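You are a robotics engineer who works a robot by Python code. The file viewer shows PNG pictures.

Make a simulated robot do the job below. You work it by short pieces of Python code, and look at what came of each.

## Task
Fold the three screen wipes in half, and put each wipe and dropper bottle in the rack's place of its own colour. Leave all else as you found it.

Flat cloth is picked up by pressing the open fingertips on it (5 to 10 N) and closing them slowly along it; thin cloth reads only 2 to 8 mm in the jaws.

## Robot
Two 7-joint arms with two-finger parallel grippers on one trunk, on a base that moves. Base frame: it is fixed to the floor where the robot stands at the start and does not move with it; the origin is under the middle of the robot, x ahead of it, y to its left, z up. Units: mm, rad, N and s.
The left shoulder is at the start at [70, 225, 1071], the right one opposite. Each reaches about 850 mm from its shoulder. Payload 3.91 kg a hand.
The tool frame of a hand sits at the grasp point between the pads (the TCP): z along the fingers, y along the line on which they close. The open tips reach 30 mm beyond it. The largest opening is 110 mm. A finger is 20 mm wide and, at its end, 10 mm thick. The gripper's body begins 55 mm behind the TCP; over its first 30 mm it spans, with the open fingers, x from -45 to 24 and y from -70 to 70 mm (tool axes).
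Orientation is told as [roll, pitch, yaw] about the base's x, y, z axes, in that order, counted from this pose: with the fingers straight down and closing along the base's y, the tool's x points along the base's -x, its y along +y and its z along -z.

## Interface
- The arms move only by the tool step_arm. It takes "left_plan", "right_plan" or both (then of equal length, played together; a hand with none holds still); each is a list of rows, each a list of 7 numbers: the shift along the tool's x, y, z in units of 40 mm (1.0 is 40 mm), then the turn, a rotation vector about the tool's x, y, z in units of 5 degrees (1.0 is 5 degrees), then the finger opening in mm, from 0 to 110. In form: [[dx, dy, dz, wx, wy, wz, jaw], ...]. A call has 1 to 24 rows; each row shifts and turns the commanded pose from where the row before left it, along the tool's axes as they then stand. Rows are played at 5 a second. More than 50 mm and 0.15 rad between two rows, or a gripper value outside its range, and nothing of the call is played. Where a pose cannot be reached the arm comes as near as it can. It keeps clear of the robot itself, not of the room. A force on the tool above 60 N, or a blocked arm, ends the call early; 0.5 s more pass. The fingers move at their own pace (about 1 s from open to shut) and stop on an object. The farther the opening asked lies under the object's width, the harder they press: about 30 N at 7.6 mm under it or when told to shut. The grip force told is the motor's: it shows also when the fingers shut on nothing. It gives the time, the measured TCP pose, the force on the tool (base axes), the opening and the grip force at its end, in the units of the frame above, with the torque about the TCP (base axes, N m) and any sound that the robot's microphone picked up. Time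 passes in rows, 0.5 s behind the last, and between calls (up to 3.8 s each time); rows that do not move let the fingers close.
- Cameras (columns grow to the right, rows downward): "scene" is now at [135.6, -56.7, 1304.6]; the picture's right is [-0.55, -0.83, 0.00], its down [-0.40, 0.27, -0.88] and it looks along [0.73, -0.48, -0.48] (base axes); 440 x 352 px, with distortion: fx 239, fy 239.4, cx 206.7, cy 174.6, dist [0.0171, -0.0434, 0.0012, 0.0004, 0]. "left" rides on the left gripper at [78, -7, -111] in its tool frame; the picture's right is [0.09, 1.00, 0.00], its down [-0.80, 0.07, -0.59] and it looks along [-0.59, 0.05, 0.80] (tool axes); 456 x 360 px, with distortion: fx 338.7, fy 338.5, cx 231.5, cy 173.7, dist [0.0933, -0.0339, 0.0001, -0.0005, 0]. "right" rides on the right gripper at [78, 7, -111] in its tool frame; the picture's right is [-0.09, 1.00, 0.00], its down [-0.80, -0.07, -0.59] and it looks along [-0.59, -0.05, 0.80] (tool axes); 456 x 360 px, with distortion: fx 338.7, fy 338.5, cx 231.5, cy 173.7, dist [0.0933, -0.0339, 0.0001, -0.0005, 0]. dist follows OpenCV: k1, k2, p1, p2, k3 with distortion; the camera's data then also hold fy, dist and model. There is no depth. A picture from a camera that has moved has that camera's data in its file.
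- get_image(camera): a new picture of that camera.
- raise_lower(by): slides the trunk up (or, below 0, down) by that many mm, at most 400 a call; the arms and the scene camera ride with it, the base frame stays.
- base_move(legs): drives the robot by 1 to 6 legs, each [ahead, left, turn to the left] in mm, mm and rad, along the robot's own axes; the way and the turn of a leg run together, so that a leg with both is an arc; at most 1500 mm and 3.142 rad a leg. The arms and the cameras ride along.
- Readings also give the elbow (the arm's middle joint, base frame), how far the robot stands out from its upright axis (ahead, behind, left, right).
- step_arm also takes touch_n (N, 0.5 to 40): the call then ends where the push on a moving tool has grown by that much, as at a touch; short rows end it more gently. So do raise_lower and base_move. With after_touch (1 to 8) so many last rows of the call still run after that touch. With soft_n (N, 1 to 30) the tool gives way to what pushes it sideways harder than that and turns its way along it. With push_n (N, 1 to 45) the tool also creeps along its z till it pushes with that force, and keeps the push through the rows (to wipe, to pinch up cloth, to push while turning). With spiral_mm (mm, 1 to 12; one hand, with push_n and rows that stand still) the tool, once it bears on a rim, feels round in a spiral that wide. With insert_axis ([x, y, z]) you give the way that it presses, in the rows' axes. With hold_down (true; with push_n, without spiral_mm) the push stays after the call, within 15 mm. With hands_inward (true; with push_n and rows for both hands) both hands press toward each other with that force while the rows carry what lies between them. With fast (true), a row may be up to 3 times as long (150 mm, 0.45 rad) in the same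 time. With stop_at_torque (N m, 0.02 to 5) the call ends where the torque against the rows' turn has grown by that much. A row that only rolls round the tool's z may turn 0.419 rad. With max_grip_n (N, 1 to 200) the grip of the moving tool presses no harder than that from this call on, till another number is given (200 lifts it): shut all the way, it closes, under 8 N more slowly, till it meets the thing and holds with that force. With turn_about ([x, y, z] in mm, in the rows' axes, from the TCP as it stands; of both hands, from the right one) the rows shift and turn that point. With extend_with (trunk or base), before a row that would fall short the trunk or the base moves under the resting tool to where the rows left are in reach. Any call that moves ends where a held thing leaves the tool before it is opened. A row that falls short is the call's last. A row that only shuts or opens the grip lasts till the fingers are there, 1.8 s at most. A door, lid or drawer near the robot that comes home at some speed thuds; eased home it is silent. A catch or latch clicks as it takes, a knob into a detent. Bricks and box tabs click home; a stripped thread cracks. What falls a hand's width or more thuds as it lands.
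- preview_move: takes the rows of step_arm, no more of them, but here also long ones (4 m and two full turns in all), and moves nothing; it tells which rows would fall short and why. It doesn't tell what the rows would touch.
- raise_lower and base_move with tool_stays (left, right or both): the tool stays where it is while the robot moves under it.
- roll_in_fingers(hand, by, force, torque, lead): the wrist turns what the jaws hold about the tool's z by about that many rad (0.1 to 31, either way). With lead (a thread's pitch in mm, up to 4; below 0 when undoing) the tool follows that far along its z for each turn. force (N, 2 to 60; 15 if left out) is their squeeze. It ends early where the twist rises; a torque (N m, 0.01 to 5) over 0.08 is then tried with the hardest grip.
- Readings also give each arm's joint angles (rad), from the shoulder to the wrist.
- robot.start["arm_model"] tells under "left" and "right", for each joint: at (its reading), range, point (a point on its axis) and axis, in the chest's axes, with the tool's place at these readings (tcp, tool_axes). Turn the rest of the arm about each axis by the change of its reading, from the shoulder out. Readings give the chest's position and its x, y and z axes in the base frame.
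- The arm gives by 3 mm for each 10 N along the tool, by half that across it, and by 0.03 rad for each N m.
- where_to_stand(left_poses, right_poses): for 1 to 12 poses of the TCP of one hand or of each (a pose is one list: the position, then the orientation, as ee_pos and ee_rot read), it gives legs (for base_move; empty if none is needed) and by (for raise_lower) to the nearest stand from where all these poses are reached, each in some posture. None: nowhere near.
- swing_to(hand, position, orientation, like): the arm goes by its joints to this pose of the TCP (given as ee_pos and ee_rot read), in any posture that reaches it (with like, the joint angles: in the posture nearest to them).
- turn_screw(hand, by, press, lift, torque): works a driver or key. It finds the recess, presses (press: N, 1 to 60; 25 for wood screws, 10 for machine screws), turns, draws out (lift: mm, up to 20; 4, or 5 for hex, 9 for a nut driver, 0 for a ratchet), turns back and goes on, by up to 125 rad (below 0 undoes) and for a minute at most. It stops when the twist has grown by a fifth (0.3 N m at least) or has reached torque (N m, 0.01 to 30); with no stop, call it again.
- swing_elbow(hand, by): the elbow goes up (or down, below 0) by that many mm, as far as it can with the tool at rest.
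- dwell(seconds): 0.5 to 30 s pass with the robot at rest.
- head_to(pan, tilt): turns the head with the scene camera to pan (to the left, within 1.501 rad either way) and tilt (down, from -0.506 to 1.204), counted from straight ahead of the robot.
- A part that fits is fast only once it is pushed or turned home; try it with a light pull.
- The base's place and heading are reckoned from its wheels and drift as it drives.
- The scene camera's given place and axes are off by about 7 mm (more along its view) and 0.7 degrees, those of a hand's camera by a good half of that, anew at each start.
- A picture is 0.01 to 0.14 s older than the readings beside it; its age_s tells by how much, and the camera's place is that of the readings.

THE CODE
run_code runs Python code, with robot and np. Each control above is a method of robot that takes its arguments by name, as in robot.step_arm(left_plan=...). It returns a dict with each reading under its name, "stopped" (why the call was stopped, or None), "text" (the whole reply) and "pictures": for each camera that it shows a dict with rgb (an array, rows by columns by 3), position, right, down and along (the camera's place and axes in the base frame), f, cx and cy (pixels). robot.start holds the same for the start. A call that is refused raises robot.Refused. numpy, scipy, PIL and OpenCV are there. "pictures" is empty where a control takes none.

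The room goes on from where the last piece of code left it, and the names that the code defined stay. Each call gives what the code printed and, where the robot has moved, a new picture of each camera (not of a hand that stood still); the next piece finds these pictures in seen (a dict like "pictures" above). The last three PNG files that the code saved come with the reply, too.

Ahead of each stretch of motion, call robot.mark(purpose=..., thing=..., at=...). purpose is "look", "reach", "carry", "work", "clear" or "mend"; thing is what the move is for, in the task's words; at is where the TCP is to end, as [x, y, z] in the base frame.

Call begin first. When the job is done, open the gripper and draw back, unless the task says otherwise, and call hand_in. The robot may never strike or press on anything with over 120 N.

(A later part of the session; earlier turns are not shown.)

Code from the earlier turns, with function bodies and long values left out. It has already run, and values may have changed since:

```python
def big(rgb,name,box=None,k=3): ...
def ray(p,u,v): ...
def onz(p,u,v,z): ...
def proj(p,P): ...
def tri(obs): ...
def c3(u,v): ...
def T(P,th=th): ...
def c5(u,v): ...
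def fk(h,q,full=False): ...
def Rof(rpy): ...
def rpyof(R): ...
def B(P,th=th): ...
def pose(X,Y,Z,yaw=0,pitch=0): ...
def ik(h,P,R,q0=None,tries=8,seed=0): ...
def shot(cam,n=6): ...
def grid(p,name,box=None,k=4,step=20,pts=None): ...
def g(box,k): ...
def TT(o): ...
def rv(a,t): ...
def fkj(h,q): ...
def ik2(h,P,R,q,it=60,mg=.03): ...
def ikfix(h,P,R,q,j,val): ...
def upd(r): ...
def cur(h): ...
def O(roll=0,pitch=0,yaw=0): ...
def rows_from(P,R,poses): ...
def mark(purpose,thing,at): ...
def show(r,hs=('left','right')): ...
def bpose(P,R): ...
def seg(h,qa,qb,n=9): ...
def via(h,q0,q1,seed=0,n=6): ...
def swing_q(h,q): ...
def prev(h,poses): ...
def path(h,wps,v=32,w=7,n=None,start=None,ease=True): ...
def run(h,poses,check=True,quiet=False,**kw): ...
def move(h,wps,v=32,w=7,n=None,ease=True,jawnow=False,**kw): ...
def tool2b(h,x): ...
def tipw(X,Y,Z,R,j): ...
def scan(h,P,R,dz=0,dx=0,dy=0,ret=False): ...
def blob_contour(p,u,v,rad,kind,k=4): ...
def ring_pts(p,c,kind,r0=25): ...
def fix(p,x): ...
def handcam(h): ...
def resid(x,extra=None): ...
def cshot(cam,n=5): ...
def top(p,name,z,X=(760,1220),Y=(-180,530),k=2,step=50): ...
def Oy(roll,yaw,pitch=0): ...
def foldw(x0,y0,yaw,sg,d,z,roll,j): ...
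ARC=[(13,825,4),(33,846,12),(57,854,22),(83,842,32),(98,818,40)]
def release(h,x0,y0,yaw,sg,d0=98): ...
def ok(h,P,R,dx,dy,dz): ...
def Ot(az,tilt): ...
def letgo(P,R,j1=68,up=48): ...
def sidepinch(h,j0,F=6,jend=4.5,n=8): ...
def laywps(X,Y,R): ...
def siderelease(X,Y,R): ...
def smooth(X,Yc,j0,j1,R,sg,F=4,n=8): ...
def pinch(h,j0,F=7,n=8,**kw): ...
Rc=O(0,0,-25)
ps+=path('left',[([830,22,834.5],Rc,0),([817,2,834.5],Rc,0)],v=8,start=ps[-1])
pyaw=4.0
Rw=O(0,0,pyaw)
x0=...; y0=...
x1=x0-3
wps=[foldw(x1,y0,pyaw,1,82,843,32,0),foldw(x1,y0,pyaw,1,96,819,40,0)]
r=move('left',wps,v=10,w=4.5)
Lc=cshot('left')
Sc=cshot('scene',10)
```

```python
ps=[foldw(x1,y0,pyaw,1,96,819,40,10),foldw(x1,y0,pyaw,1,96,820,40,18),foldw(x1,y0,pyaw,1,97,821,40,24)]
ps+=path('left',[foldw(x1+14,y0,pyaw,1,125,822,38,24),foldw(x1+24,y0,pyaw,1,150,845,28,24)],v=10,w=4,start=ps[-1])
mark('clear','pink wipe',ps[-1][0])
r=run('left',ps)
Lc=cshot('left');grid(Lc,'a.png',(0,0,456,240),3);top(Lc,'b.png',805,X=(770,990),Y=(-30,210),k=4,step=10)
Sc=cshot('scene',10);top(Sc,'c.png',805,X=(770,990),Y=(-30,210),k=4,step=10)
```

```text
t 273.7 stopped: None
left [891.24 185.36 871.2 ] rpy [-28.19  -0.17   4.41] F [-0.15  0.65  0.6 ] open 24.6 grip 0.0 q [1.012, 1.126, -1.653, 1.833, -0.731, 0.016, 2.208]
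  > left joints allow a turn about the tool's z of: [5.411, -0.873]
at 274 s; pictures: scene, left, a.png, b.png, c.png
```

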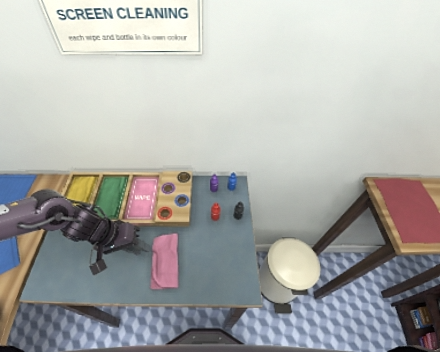

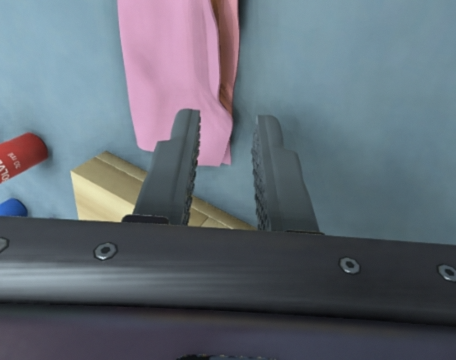

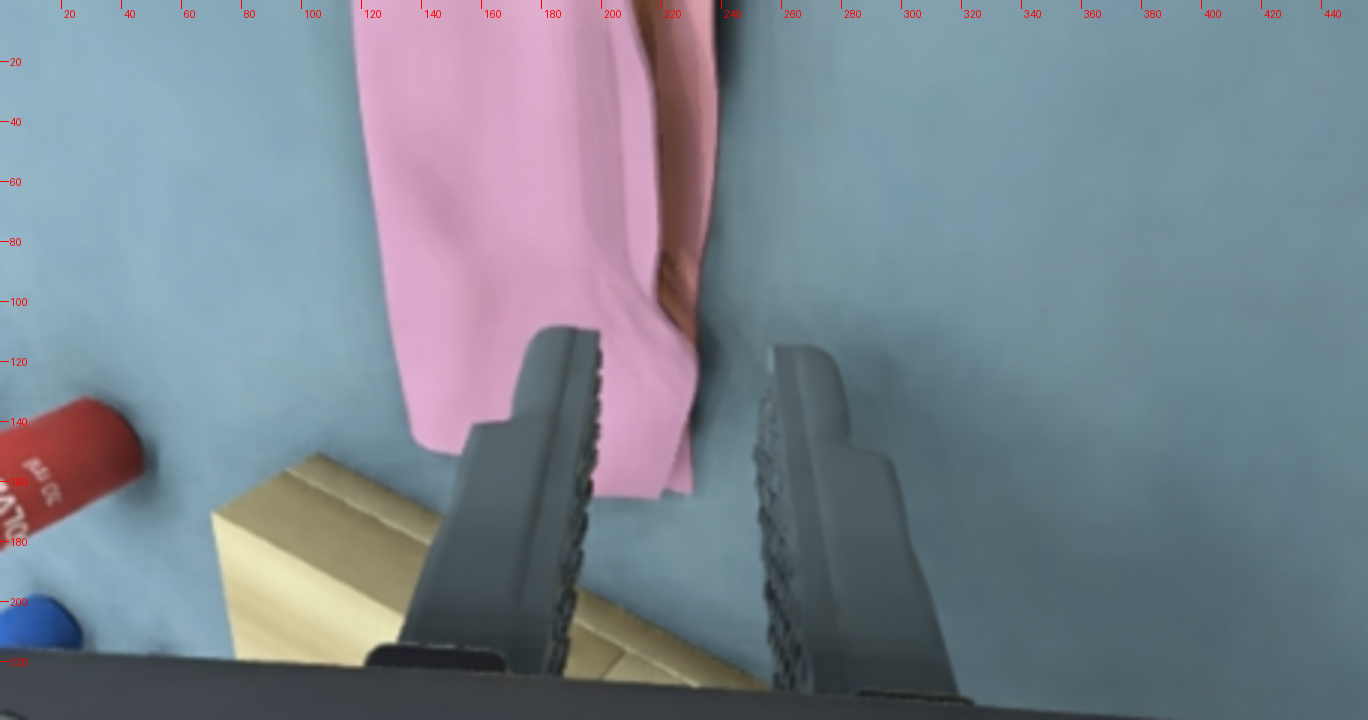

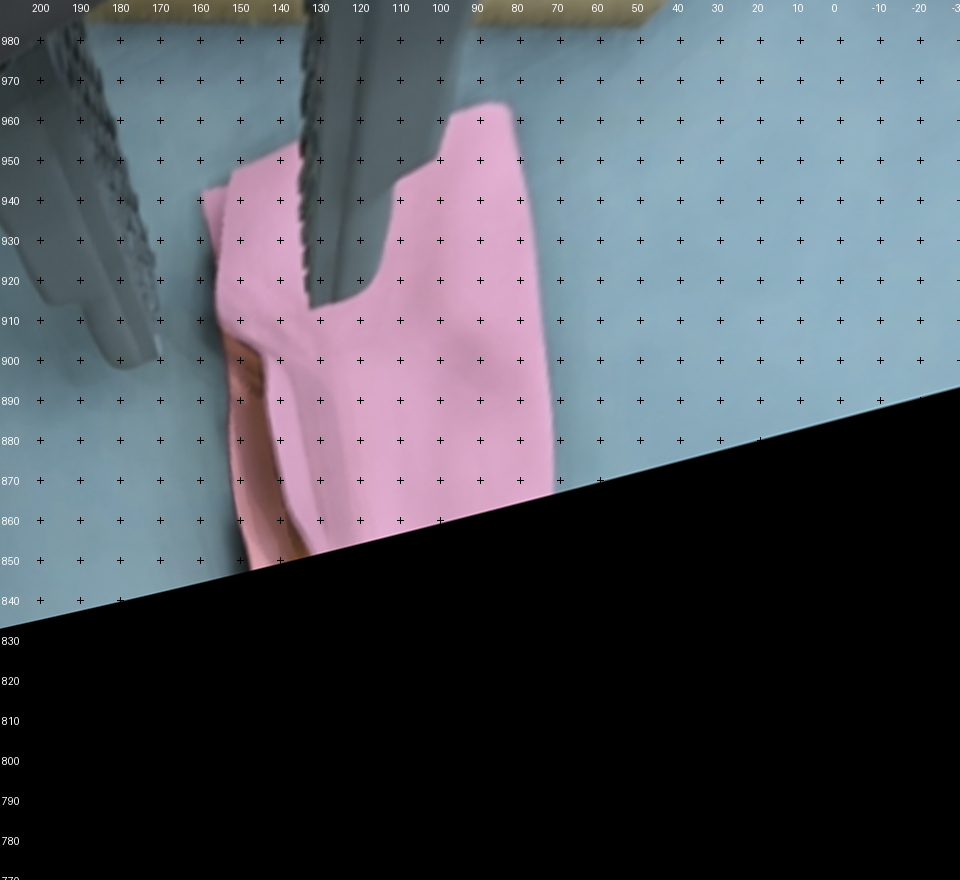

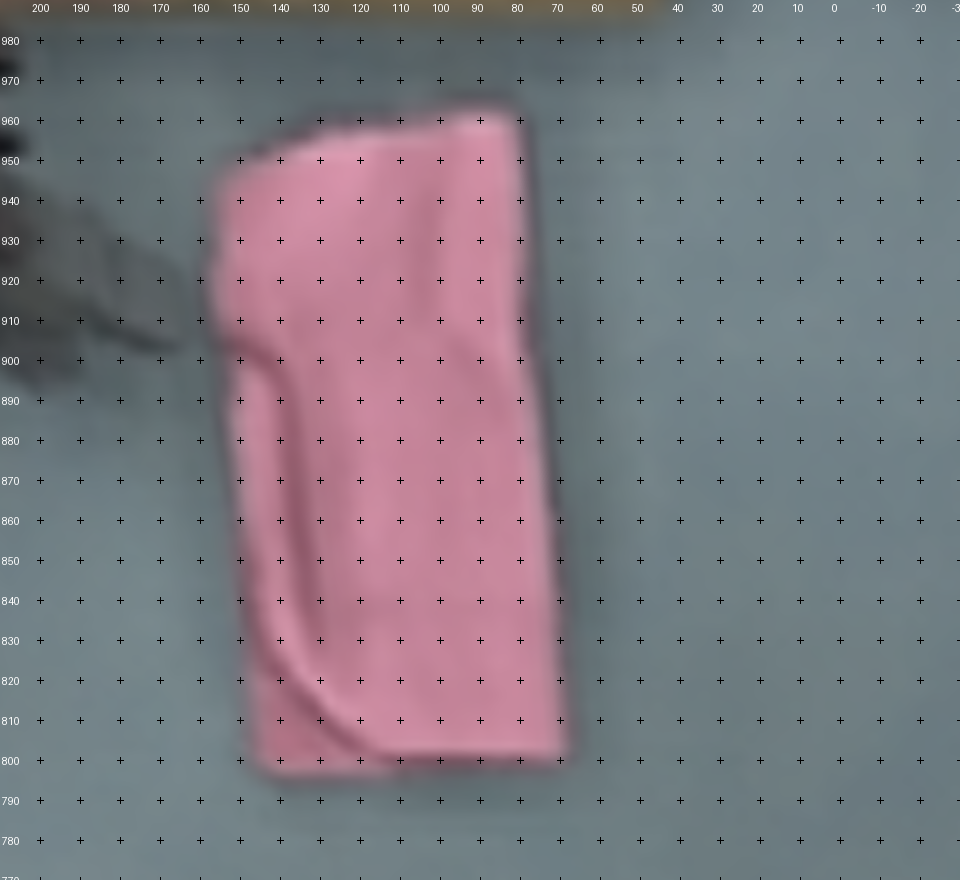

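```python
import inspect
print(cur('left'))
pl=cshot('left',6); ps=cshot('scene',6)
grid(pl,'a.png',(0,0,456,360),3)
top(ps,'b.png',802,X=(760,1220),Y=(-170,300),k=2,step=50)
top(pl,'c.png',803,X=(780,990),Y=(40,200),k=5,step=20)
```

```text
(array([891.24, 185.36, 871.2 ]), array([[-1.  , -0.07,  0.04],
       [-0.08,  0.88, -0.47],
       [-0.  , -0.47, -0.88]]))
at 274 s; pictures: a.png, b.png, c.png
```

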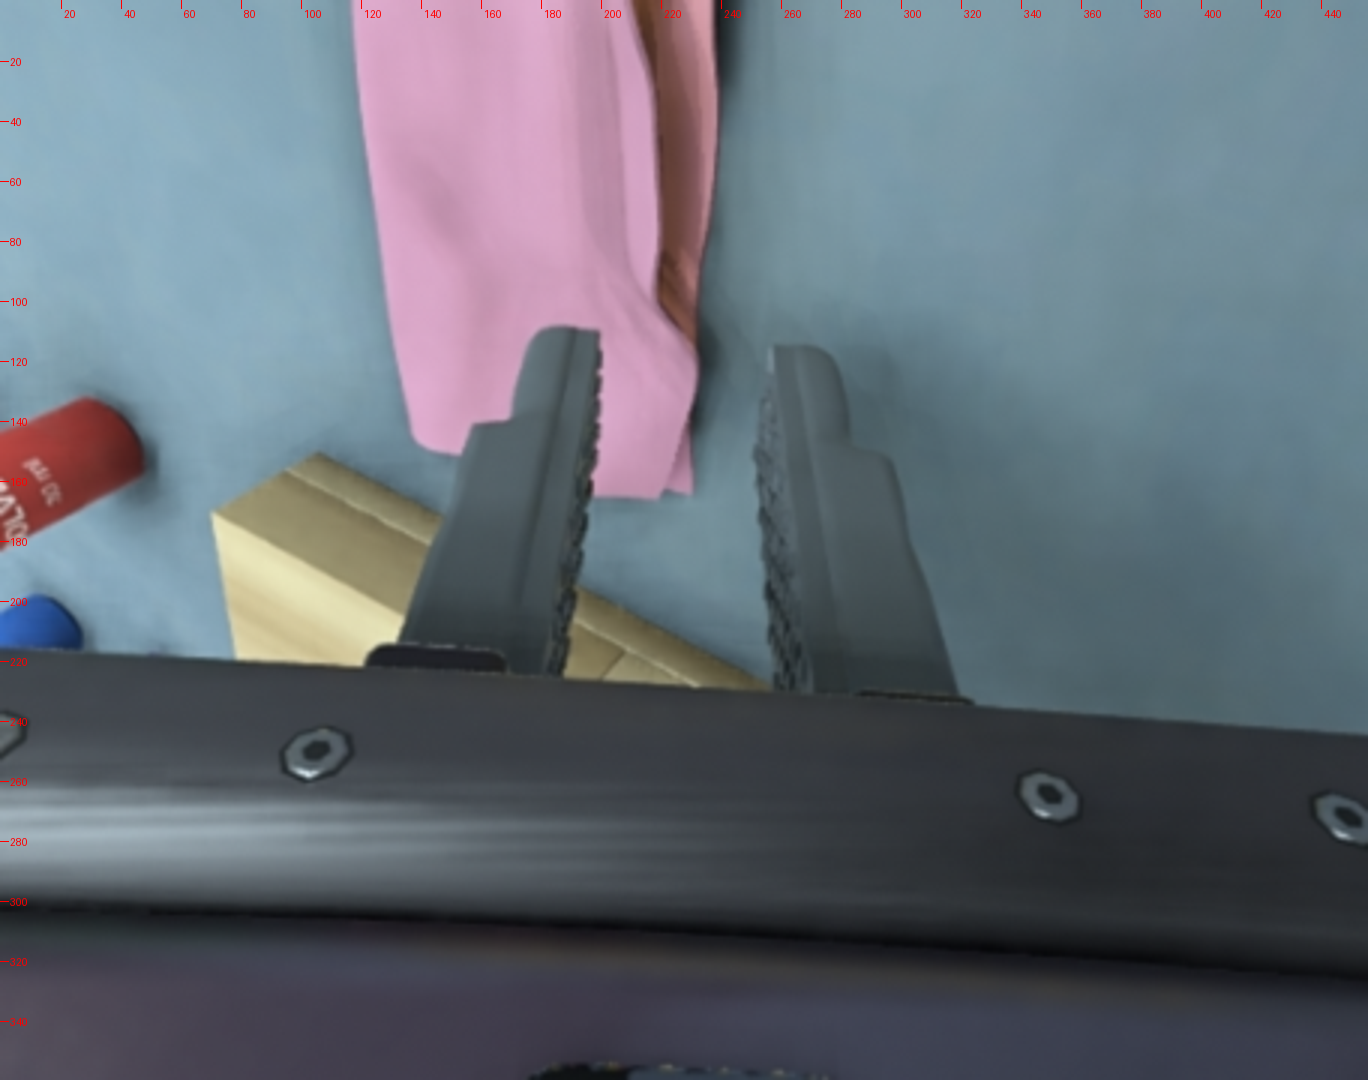

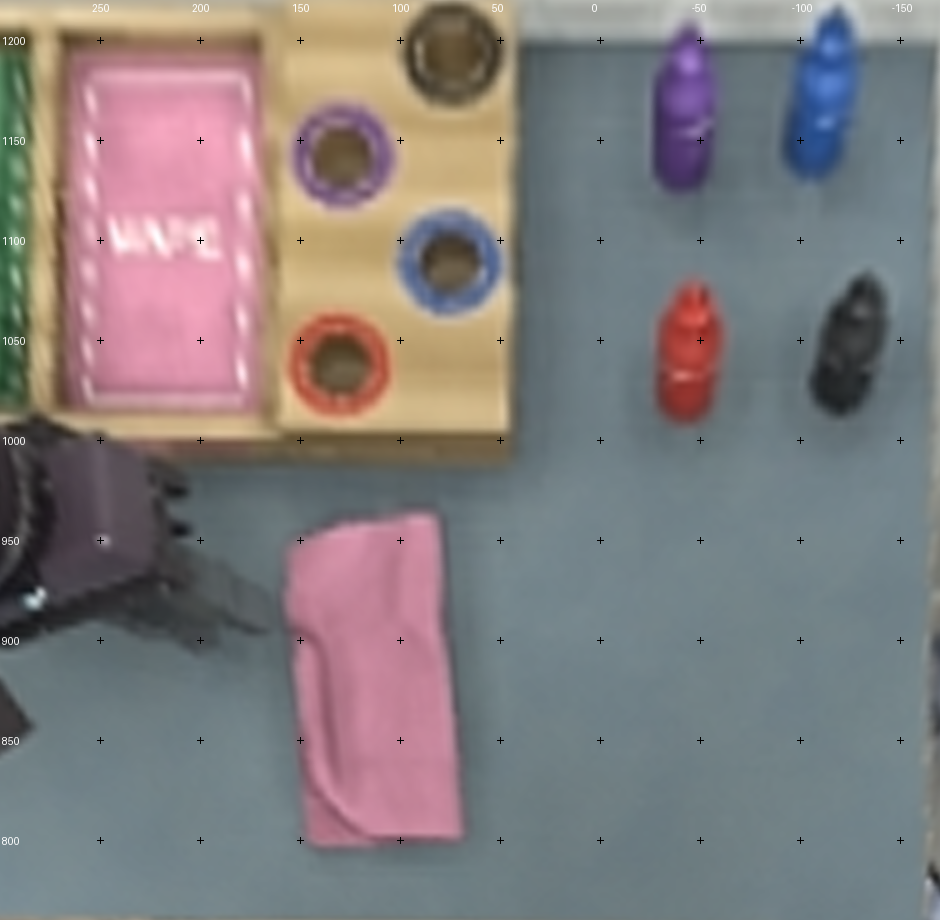

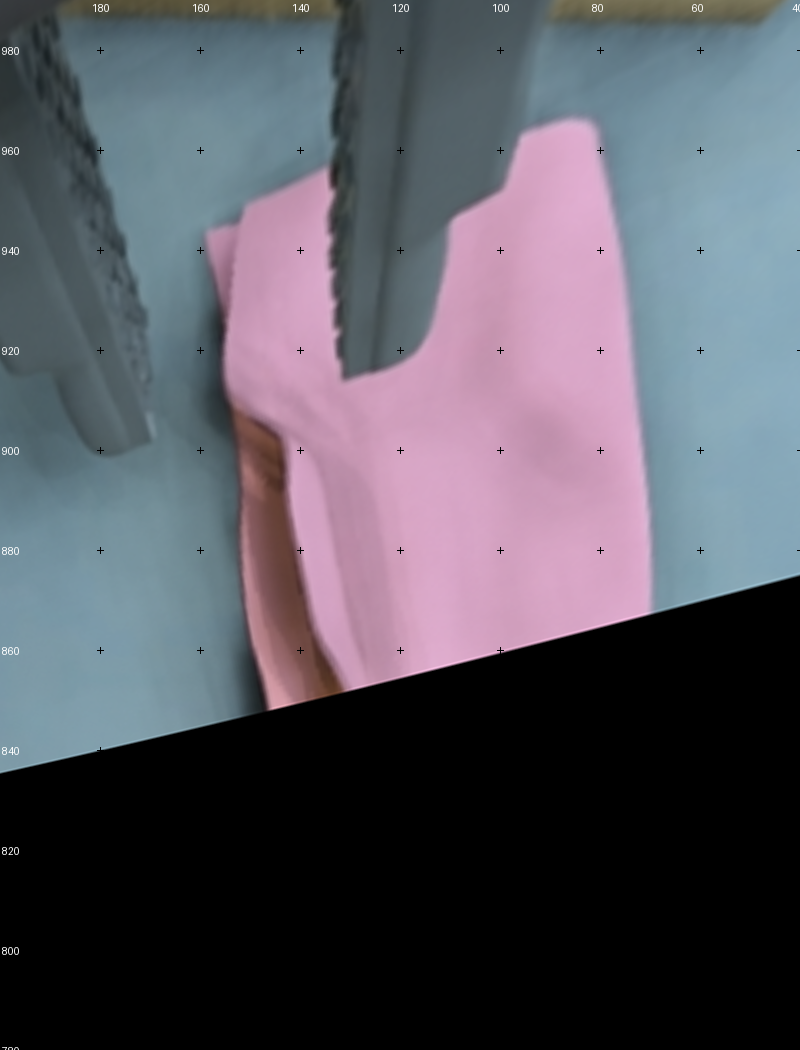

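```python
Rs=O(3,0,4)
mark('work','pink wipe',(838,108,856))
r=move('left',[tipw(870,140,842,O(-12,0,4),12),tipw(838,108,826,Rs,3)],v=25,w=7)
pl=cshot('left',6)
grid(pl,'a.png',(0,0,456,360),3)
top(pl,'c.png',803,X=(780,990),Y=(40,200),k=5,step=20)
```

```text
t 276.6 stopped: None
left [836.31 105.35 855.3 ] rpy [ 3.09 -0.06  3.61] F [-0.3   0.53  0.  ] open 2.3 grip 0.3 q [1.096, 0.585, -1.756, 1.848, -1.292, -0.517, 2.878]
  > left joints allow a turn about the tool's z of: [6.109, -0.175]
at 277 s; pictures: scene, left, a.png, c.png
```

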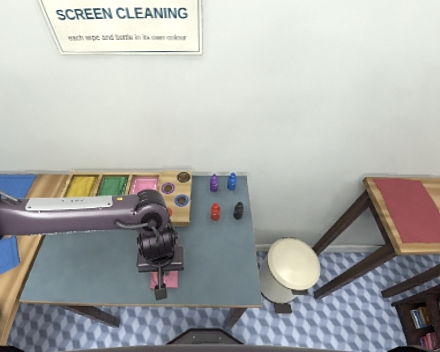

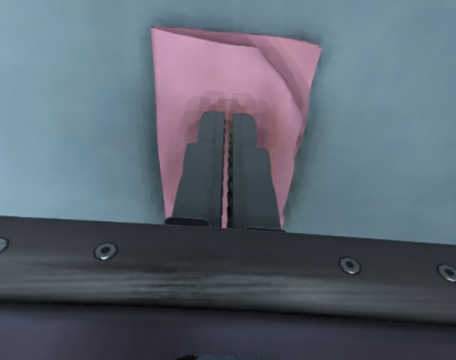

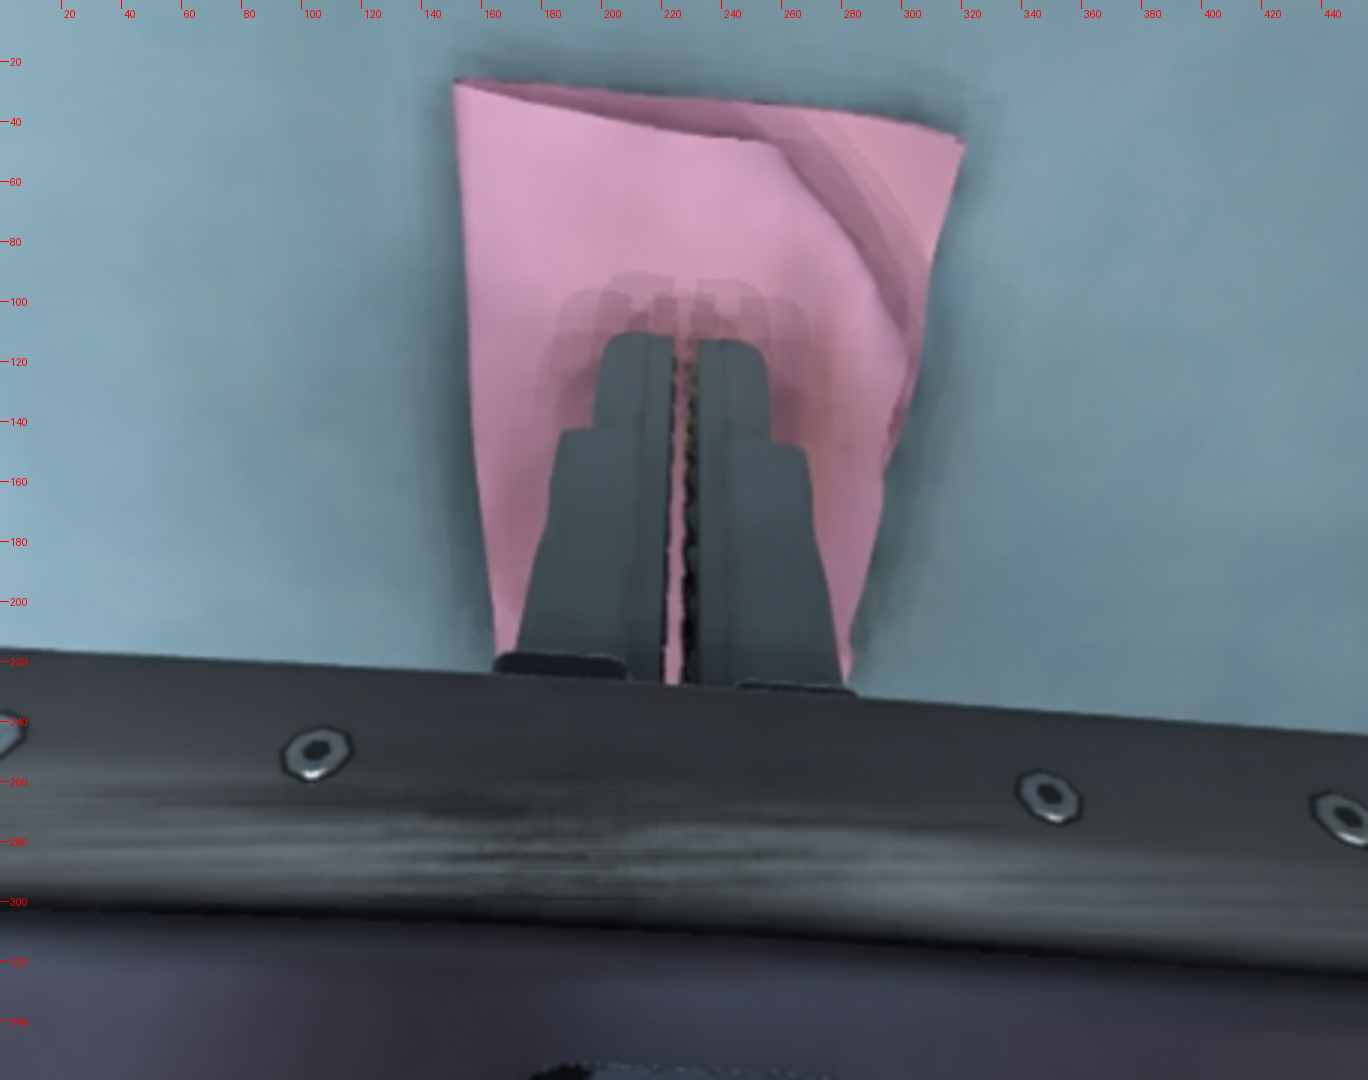

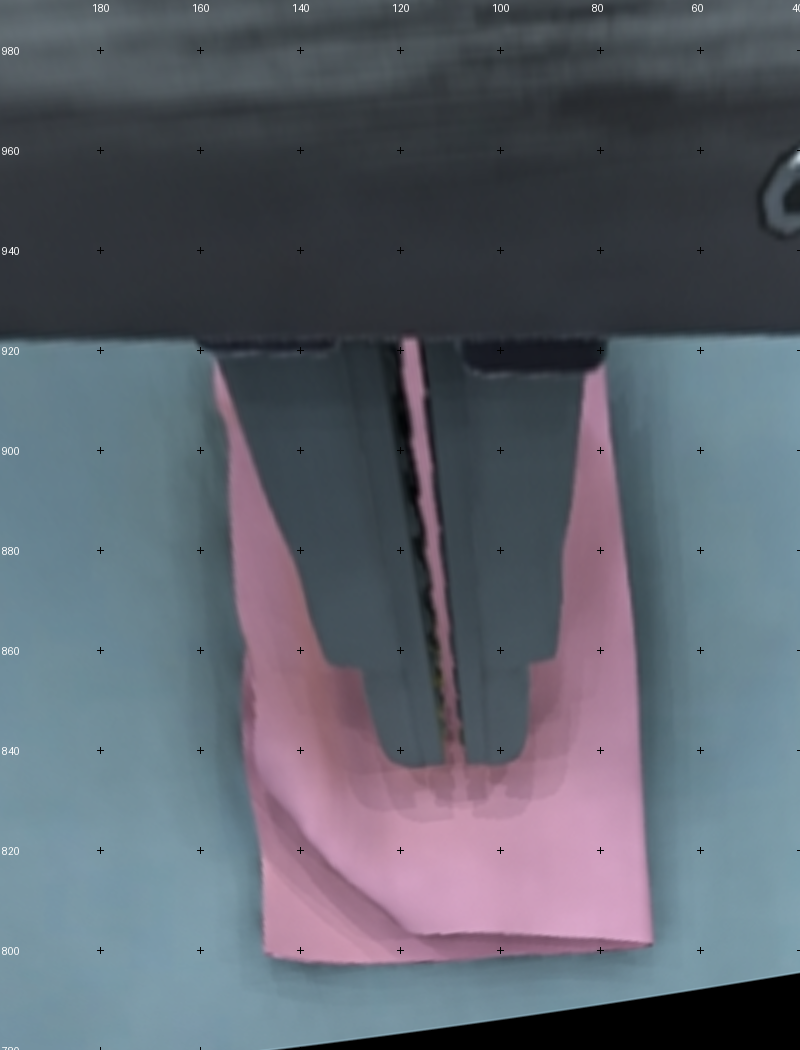

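```python
import os,glob
ks=[(k,v) for k,v in list(globals().items()) if isinstance(v,dict) and 'rgb' in v]
for k,v in ks: print(k,v['rgb'].shape,T(v['position']).round(0))
print([ (f,round(os.path.getmtime(f))) for f in sorted(glob.glob('*.png'),key=os.path.getmtime)])
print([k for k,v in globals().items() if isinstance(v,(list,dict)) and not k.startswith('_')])
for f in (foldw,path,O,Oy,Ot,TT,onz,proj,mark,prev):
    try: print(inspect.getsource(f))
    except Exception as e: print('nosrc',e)
```

```text
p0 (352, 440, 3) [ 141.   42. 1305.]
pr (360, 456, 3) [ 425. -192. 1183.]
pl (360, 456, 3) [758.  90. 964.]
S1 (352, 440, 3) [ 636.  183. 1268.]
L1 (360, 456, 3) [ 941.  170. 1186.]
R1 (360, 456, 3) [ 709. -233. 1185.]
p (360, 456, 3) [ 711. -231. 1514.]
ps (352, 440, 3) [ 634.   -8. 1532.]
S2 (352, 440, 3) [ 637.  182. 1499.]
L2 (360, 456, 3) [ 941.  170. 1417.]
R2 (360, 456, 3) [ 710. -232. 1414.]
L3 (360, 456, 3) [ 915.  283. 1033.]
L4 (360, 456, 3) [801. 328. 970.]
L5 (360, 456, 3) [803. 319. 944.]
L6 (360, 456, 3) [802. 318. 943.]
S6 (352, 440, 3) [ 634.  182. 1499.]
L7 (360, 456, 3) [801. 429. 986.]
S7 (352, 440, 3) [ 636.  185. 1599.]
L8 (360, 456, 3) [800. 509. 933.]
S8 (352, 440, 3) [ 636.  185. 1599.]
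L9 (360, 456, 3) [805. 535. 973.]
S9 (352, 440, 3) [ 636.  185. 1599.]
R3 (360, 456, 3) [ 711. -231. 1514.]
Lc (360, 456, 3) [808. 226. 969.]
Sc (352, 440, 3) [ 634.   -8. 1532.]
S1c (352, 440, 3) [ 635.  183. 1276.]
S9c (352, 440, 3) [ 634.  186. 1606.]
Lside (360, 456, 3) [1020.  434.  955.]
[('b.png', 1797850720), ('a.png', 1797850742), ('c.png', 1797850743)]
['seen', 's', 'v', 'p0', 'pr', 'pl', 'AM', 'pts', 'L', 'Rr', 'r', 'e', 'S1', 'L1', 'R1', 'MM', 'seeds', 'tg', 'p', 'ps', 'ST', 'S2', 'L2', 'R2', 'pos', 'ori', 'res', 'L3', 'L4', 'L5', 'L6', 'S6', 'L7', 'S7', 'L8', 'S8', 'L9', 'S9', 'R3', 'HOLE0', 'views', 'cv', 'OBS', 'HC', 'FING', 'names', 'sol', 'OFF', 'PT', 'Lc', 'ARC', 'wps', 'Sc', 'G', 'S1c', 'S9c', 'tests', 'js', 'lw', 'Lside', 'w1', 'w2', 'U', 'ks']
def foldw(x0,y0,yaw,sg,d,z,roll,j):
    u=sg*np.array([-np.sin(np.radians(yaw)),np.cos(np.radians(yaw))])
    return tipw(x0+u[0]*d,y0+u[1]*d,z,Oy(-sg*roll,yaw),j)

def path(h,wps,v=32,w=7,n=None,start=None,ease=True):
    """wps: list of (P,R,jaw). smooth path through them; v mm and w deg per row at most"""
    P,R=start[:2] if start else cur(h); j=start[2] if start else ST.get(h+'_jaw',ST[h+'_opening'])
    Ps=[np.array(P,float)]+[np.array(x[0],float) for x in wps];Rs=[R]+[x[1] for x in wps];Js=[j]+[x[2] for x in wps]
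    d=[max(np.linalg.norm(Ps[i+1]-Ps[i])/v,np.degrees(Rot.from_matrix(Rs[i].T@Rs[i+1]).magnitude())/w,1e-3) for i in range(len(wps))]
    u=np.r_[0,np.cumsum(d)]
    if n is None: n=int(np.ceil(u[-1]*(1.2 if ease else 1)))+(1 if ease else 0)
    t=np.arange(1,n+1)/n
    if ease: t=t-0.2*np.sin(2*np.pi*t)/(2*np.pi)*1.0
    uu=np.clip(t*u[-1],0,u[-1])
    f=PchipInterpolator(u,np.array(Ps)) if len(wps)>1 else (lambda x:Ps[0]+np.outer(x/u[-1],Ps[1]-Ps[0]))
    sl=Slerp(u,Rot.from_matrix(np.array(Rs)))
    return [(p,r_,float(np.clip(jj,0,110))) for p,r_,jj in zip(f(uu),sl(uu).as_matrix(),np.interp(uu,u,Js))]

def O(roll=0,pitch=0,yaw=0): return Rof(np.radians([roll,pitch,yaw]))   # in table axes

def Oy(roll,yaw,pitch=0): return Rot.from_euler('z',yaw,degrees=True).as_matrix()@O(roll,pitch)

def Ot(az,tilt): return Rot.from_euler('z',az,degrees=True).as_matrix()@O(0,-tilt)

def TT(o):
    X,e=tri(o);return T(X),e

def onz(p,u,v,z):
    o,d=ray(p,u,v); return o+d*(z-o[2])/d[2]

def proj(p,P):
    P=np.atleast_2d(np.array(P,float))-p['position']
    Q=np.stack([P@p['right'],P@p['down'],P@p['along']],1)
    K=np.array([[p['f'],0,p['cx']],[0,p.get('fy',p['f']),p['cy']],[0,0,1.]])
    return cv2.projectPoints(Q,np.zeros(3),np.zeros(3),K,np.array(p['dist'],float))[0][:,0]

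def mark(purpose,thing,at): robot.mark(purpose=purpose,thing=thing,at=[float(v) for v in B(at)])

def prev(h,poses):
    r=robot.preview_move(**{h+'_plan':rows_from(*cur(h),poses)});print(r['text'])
at 277 s; pictures: none, as the robot has not moved
```

```python
Rg=Oy(2.5,4)
mark('reach','pink wipe',(881,85.5,833))
r=move('left',[tipw(865,92,824,Rg,26),tipw(881,85.5,814,Rg,34)],v=20,w=7)
pl=cshot('left',6)
grid(pl,'a.png',(100,0,356,240),5)
top(pl,'c.png',803,X=(780,990),Y=(40,200),k=5,step=20)
P,R=cur('left');print(P+30*R[:,2])
```

```text
t 278.1 stopped: None
left [882.25  85.49 844.2 ] rpy [2.69 0.29 4.01] F [-0.05  0.86  0.4 ] open 33.5 grip 0.1 q [1.121, 0.482, -1.745, 1.655, -1.258, -0.44, 2.793]
  > left joints allow a turn about the tool's z of: [6.109, -0.349]
[882.    86.88 814.23]
at 278 s; pictures: scene, left, a.png, c.png
```

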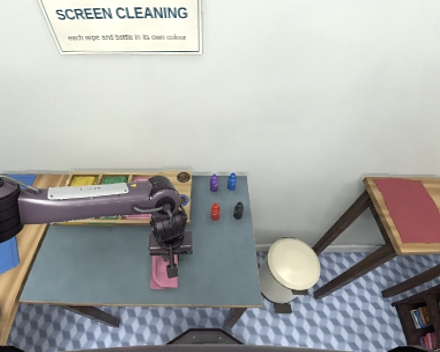

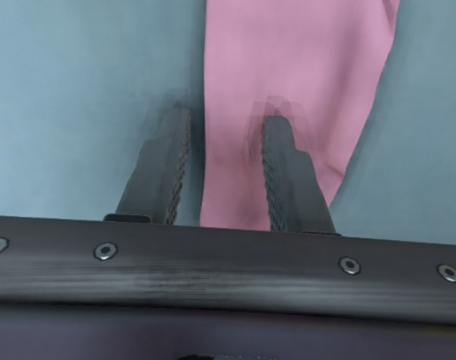

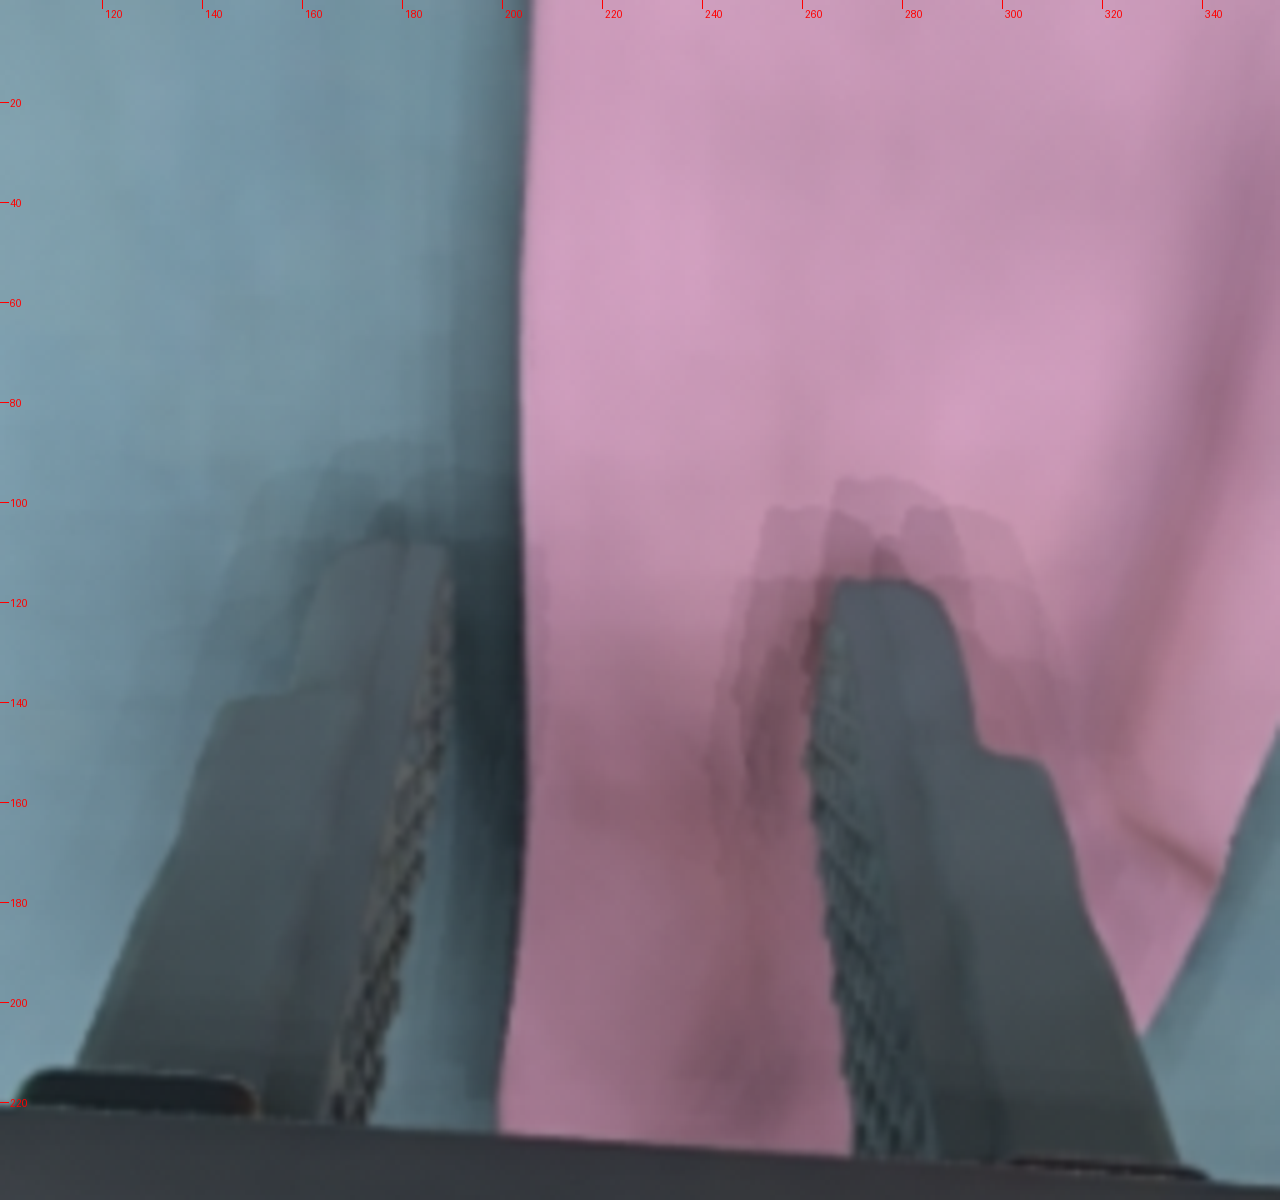

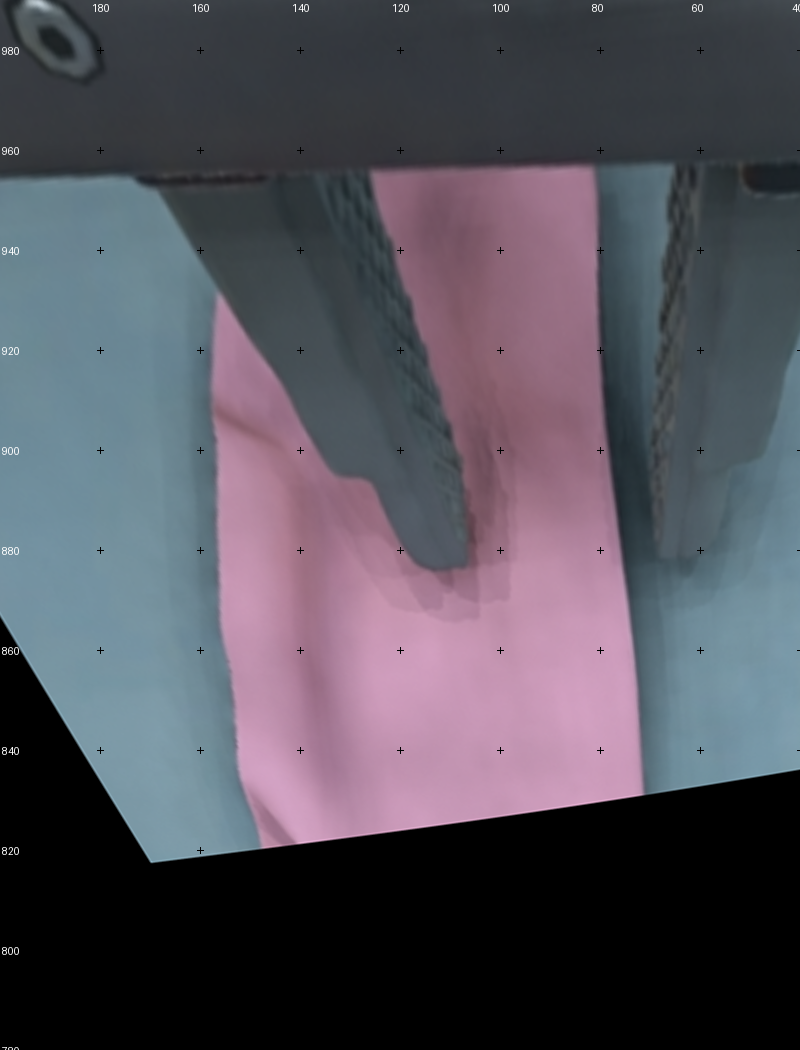

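```python
r=move('left',[tipw(882,87.3,800,Rg,34)],v=6,ease=False,touch_n=3)
r=sidepinch('left',34)
pl=cshot('left',4)
grid(pl,'a.png',(0,0,456,360),3)
```

```text
t 279.5 stopped: stopped in row 3 (left hand): the force on the tool changed by as much as was asked; the commanded pose now lies on the row's line, as far along as the tool got
left [881.94  85.87 831.9 ] rpy [ 2.23 -0.23  4.18] F [-0.65  0.64 -0.3 ] open 33.5 grip 0.0 q [1.098, 0.485, -1.756, 1.632, -1.215, -0.456, 2.759]
  > left joints allow a turn about the tool's z of: [6.109, -0.349]
  > stopped in row 3 (left hand): the force on the tool changed by as much as was asked; the commanded pose now lies on the row's line, as far along as the tool got
t 282.4 stopped: None
left [883.29 100.38 833.6 ] rpy [ 2.29 -0.46  4.41] F [ 3.54 -0.86  6.4 ] open 2.2 grip 29.8 q [1.1, 0.531, -1.754, 1.656, -1.204, -0.464, 2.737]
  > left joints allow a turn about the tool's z of: [6.109, -0.349]
at 282 s; pictures: scene, left, a.png
```

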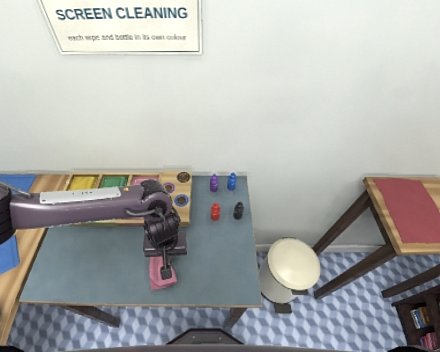

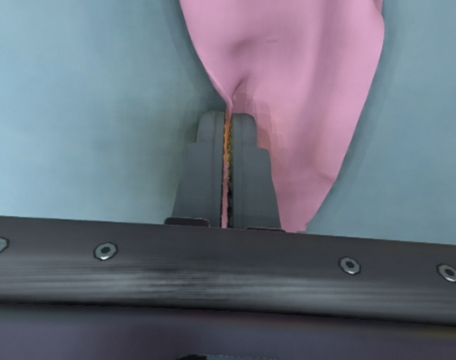

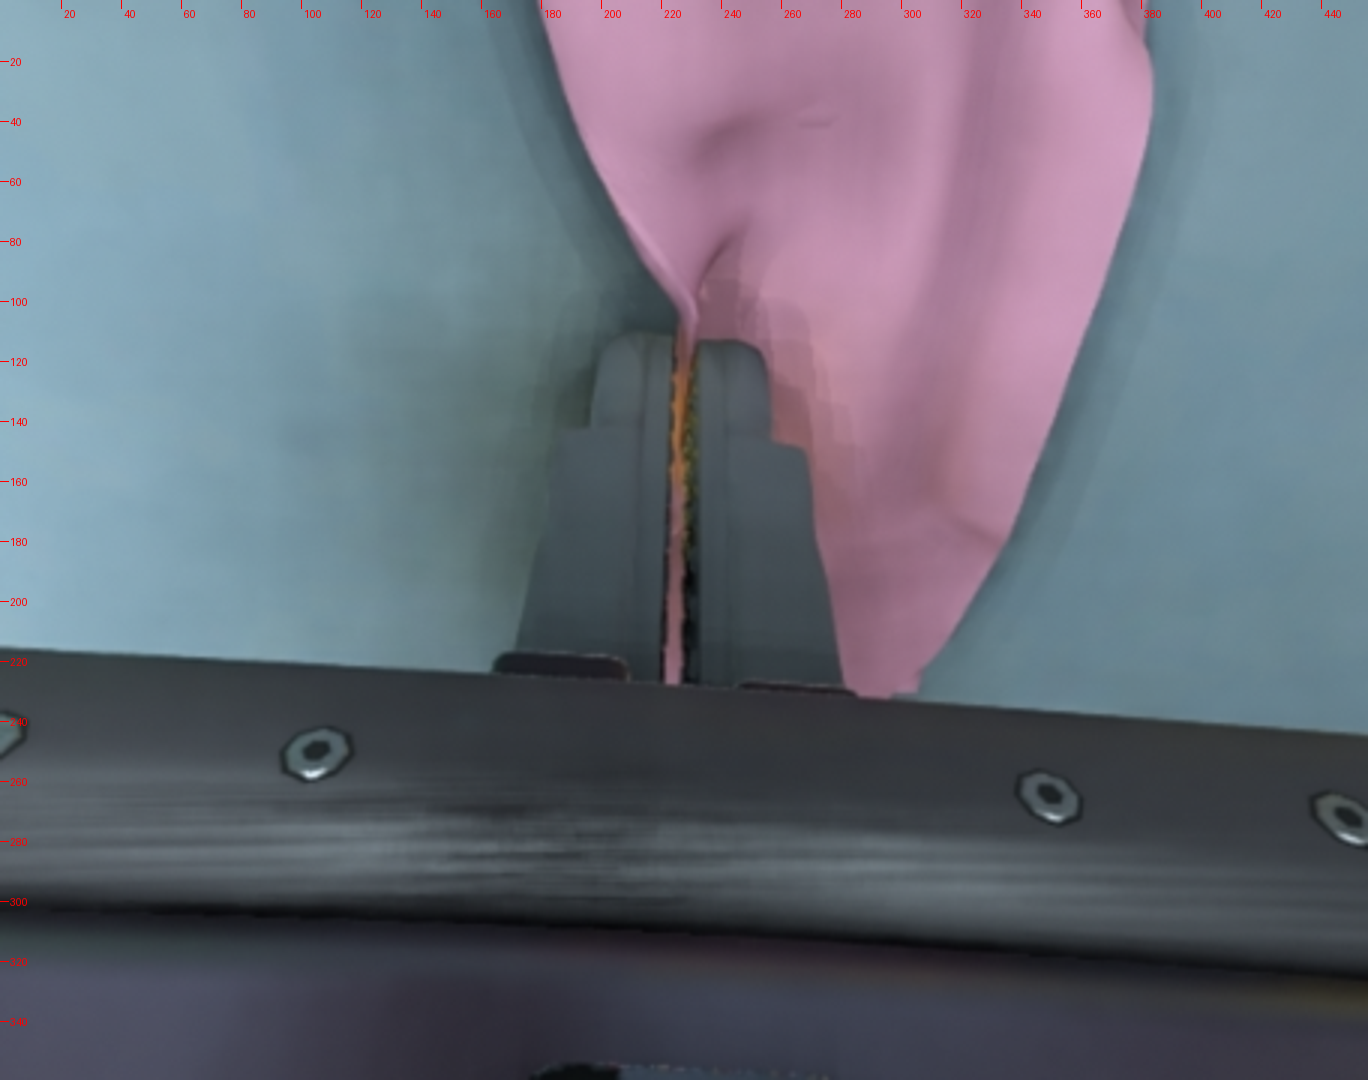

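```python
Rl=Oy(0,-0.9)
mark('carry','pink wipe',(1095,205,849))
r=move('left',[tipw(883,108,825,Rg,0),tipw(884,128,860,Oy(1,3),0),tipw(890,160,890,Oy(0,2),0)],v=14,w=5)
pl=cshot('left',4);ps=cshot('scene',6)
grid(pl,'a.png',(0,0,456,360),3)
grid(ps,'b.png',(90,170,210,300),8)
```

```text
t 285.0 stopped: None
left [889.7 160.  915.2] rpy [-0.06  0.23  1.49] F [-0.58  0.56  0.7 ] open 2.1 grip 29.7 q [1.264, 0.799, -1.702, 1.913, -1.306, -0.314, 2.684]
  > left joints allow a turn about the tool's z of: [5.934, -0.349]
at 285 s; pictures: scene, left, a.png, b.png
```

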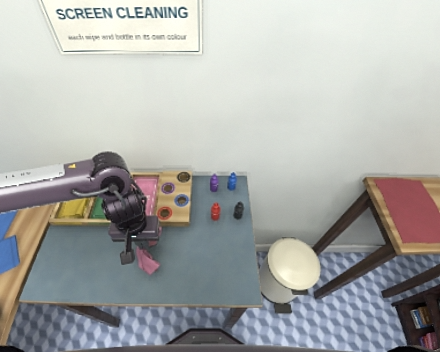

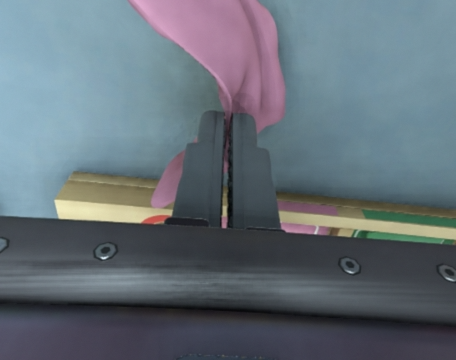

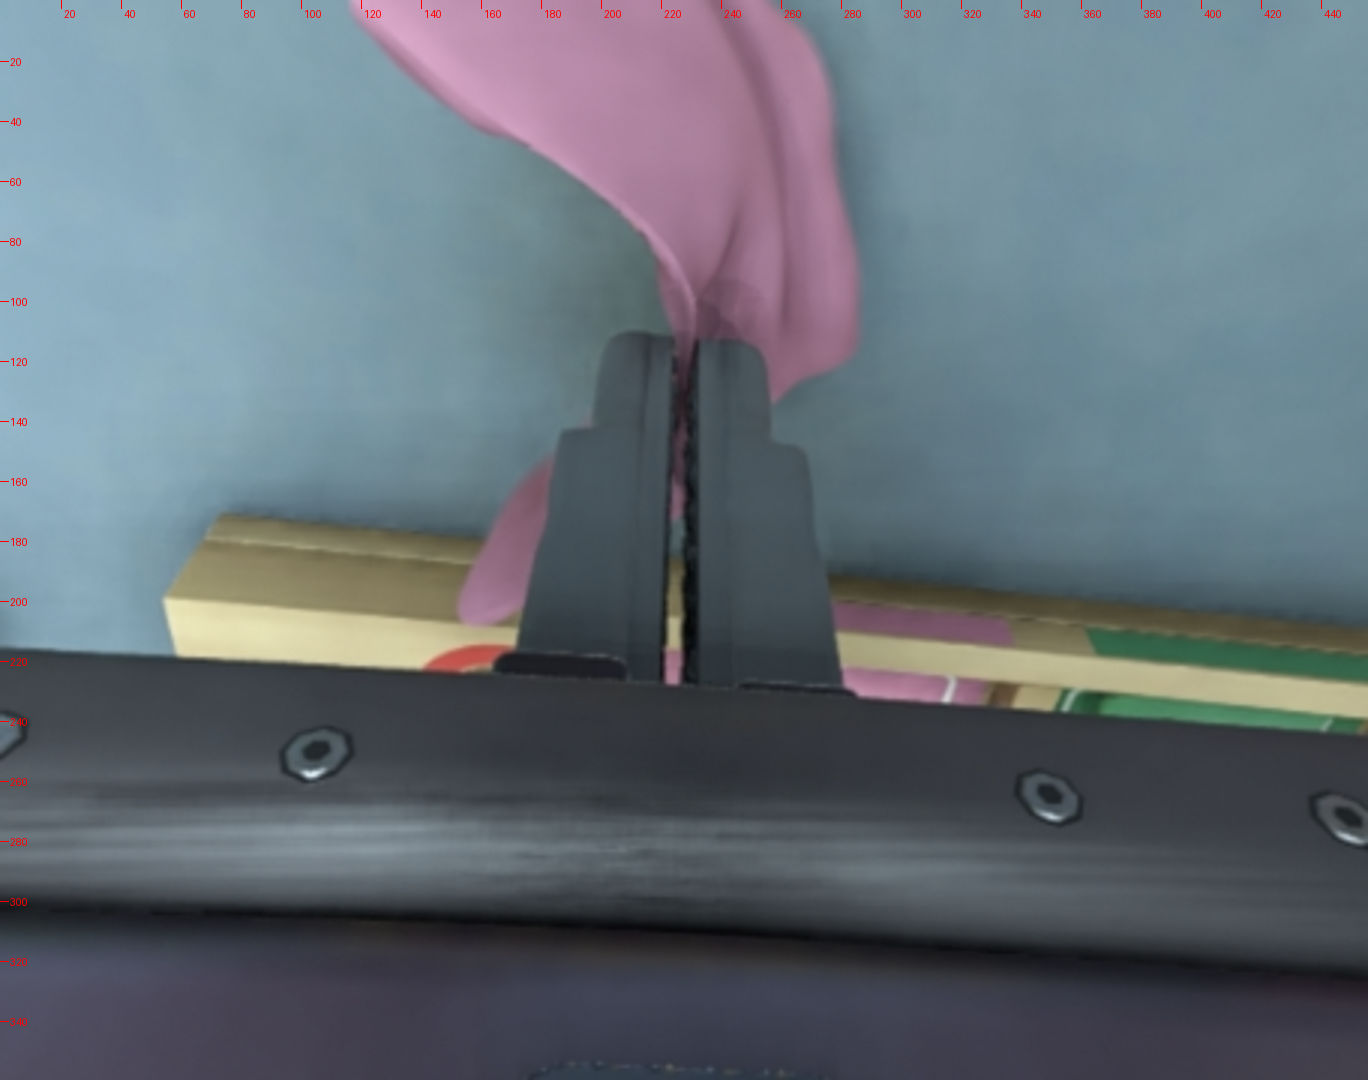

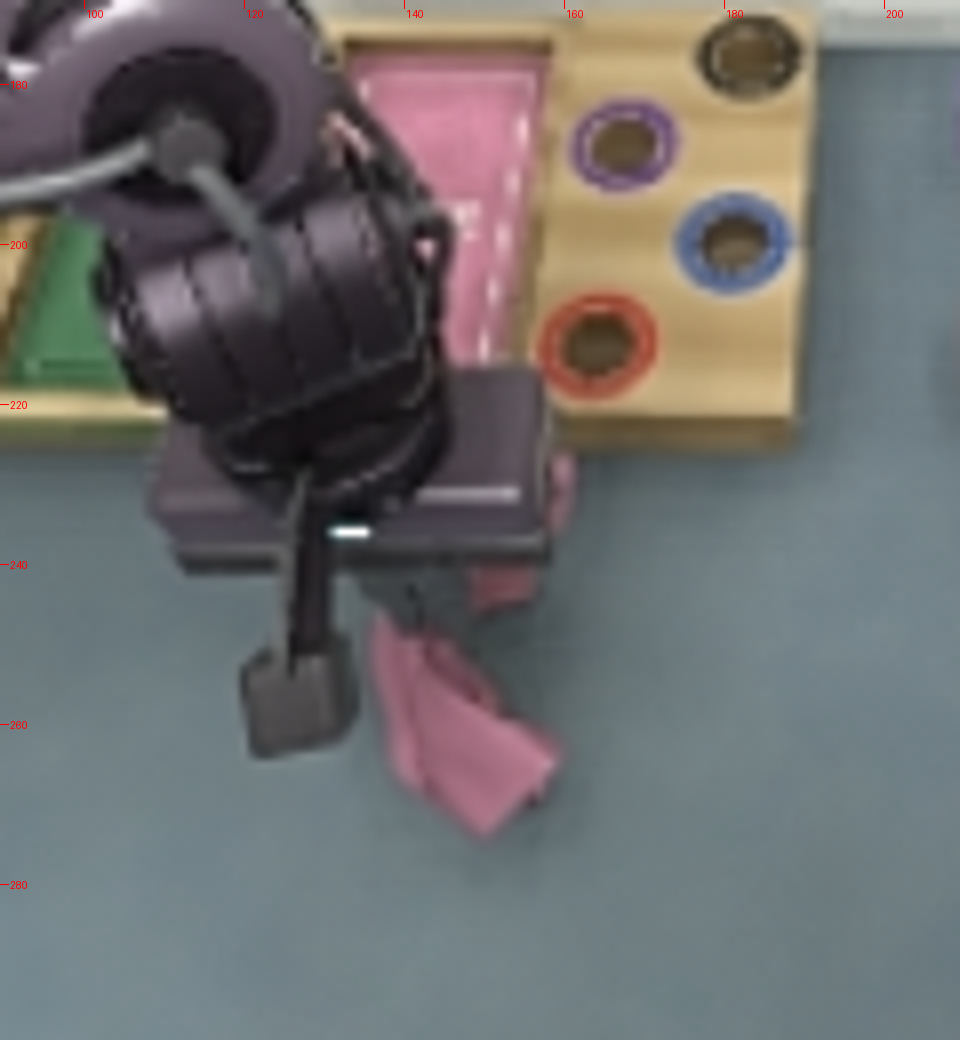

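```python
for nm,a,b_ in [('far spine',(155,205),(160.5,227)),('crease open end',(270,8),(139.5,266)),('hem far',(284,116),(136.5,246)),('near spine~',(114,-6),(159.5,264)),('spine mid',(172,46),(149,258))]:
    print(nm,TT([(pl,*a),(ps,*b_)]))
for z in (810,825,840,855,870): print(z,T(onz(ps,150,274,z)),T(onz(ps,159.5,264,z)),T(onz(ps,149,245.5,z)),T(onz(ps,156,244,z)))
grid(ps,'b.png',(128,215,178,285),16)
```

```text
far spine (array([950.67, 123.45, 872.94]), [0.3, 0.3])
crease open end (array([843.04, 173.89, 850.64]), [2.0, 2.0])
hem far (array([923.14, 206.68, 793.58]), [1.0, 1.0])
near spine~ (array([839.48, 112.42, 880.64]), [0.8, 0.8])
spine mid (array([848.17, 137.25, 903.24]), [0.4, 0.4])
810 [834.49 149.47 810.  ] [862.6  125.37 810.  ] [918.87 164.36 810.  ] [923.57 143.3  810.  ]
825 [830.33 146.19 825.  ] [857.86 122.59 825.  ] [912.96 160.76 825.  ] [917.56 140.14 825.  ]
840 [826.17 142.9  840.  ] [853.12 119.81 840.  ] [907.05 157.17 840.  ] [911.55 136.99 840.  ]
855 [822.01 139.62 855.  ] [848.37 117.03 855.  ] [901.13 153.58 855.  ] [905.53 133.83 855.  ]
870 [817.86 136.34 870.  ] [843.63 114.25 870.  ] [895.22 149.99 870.  ] [899.52 130.68 870.  ]
at 285 s; pictures: b.png
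```

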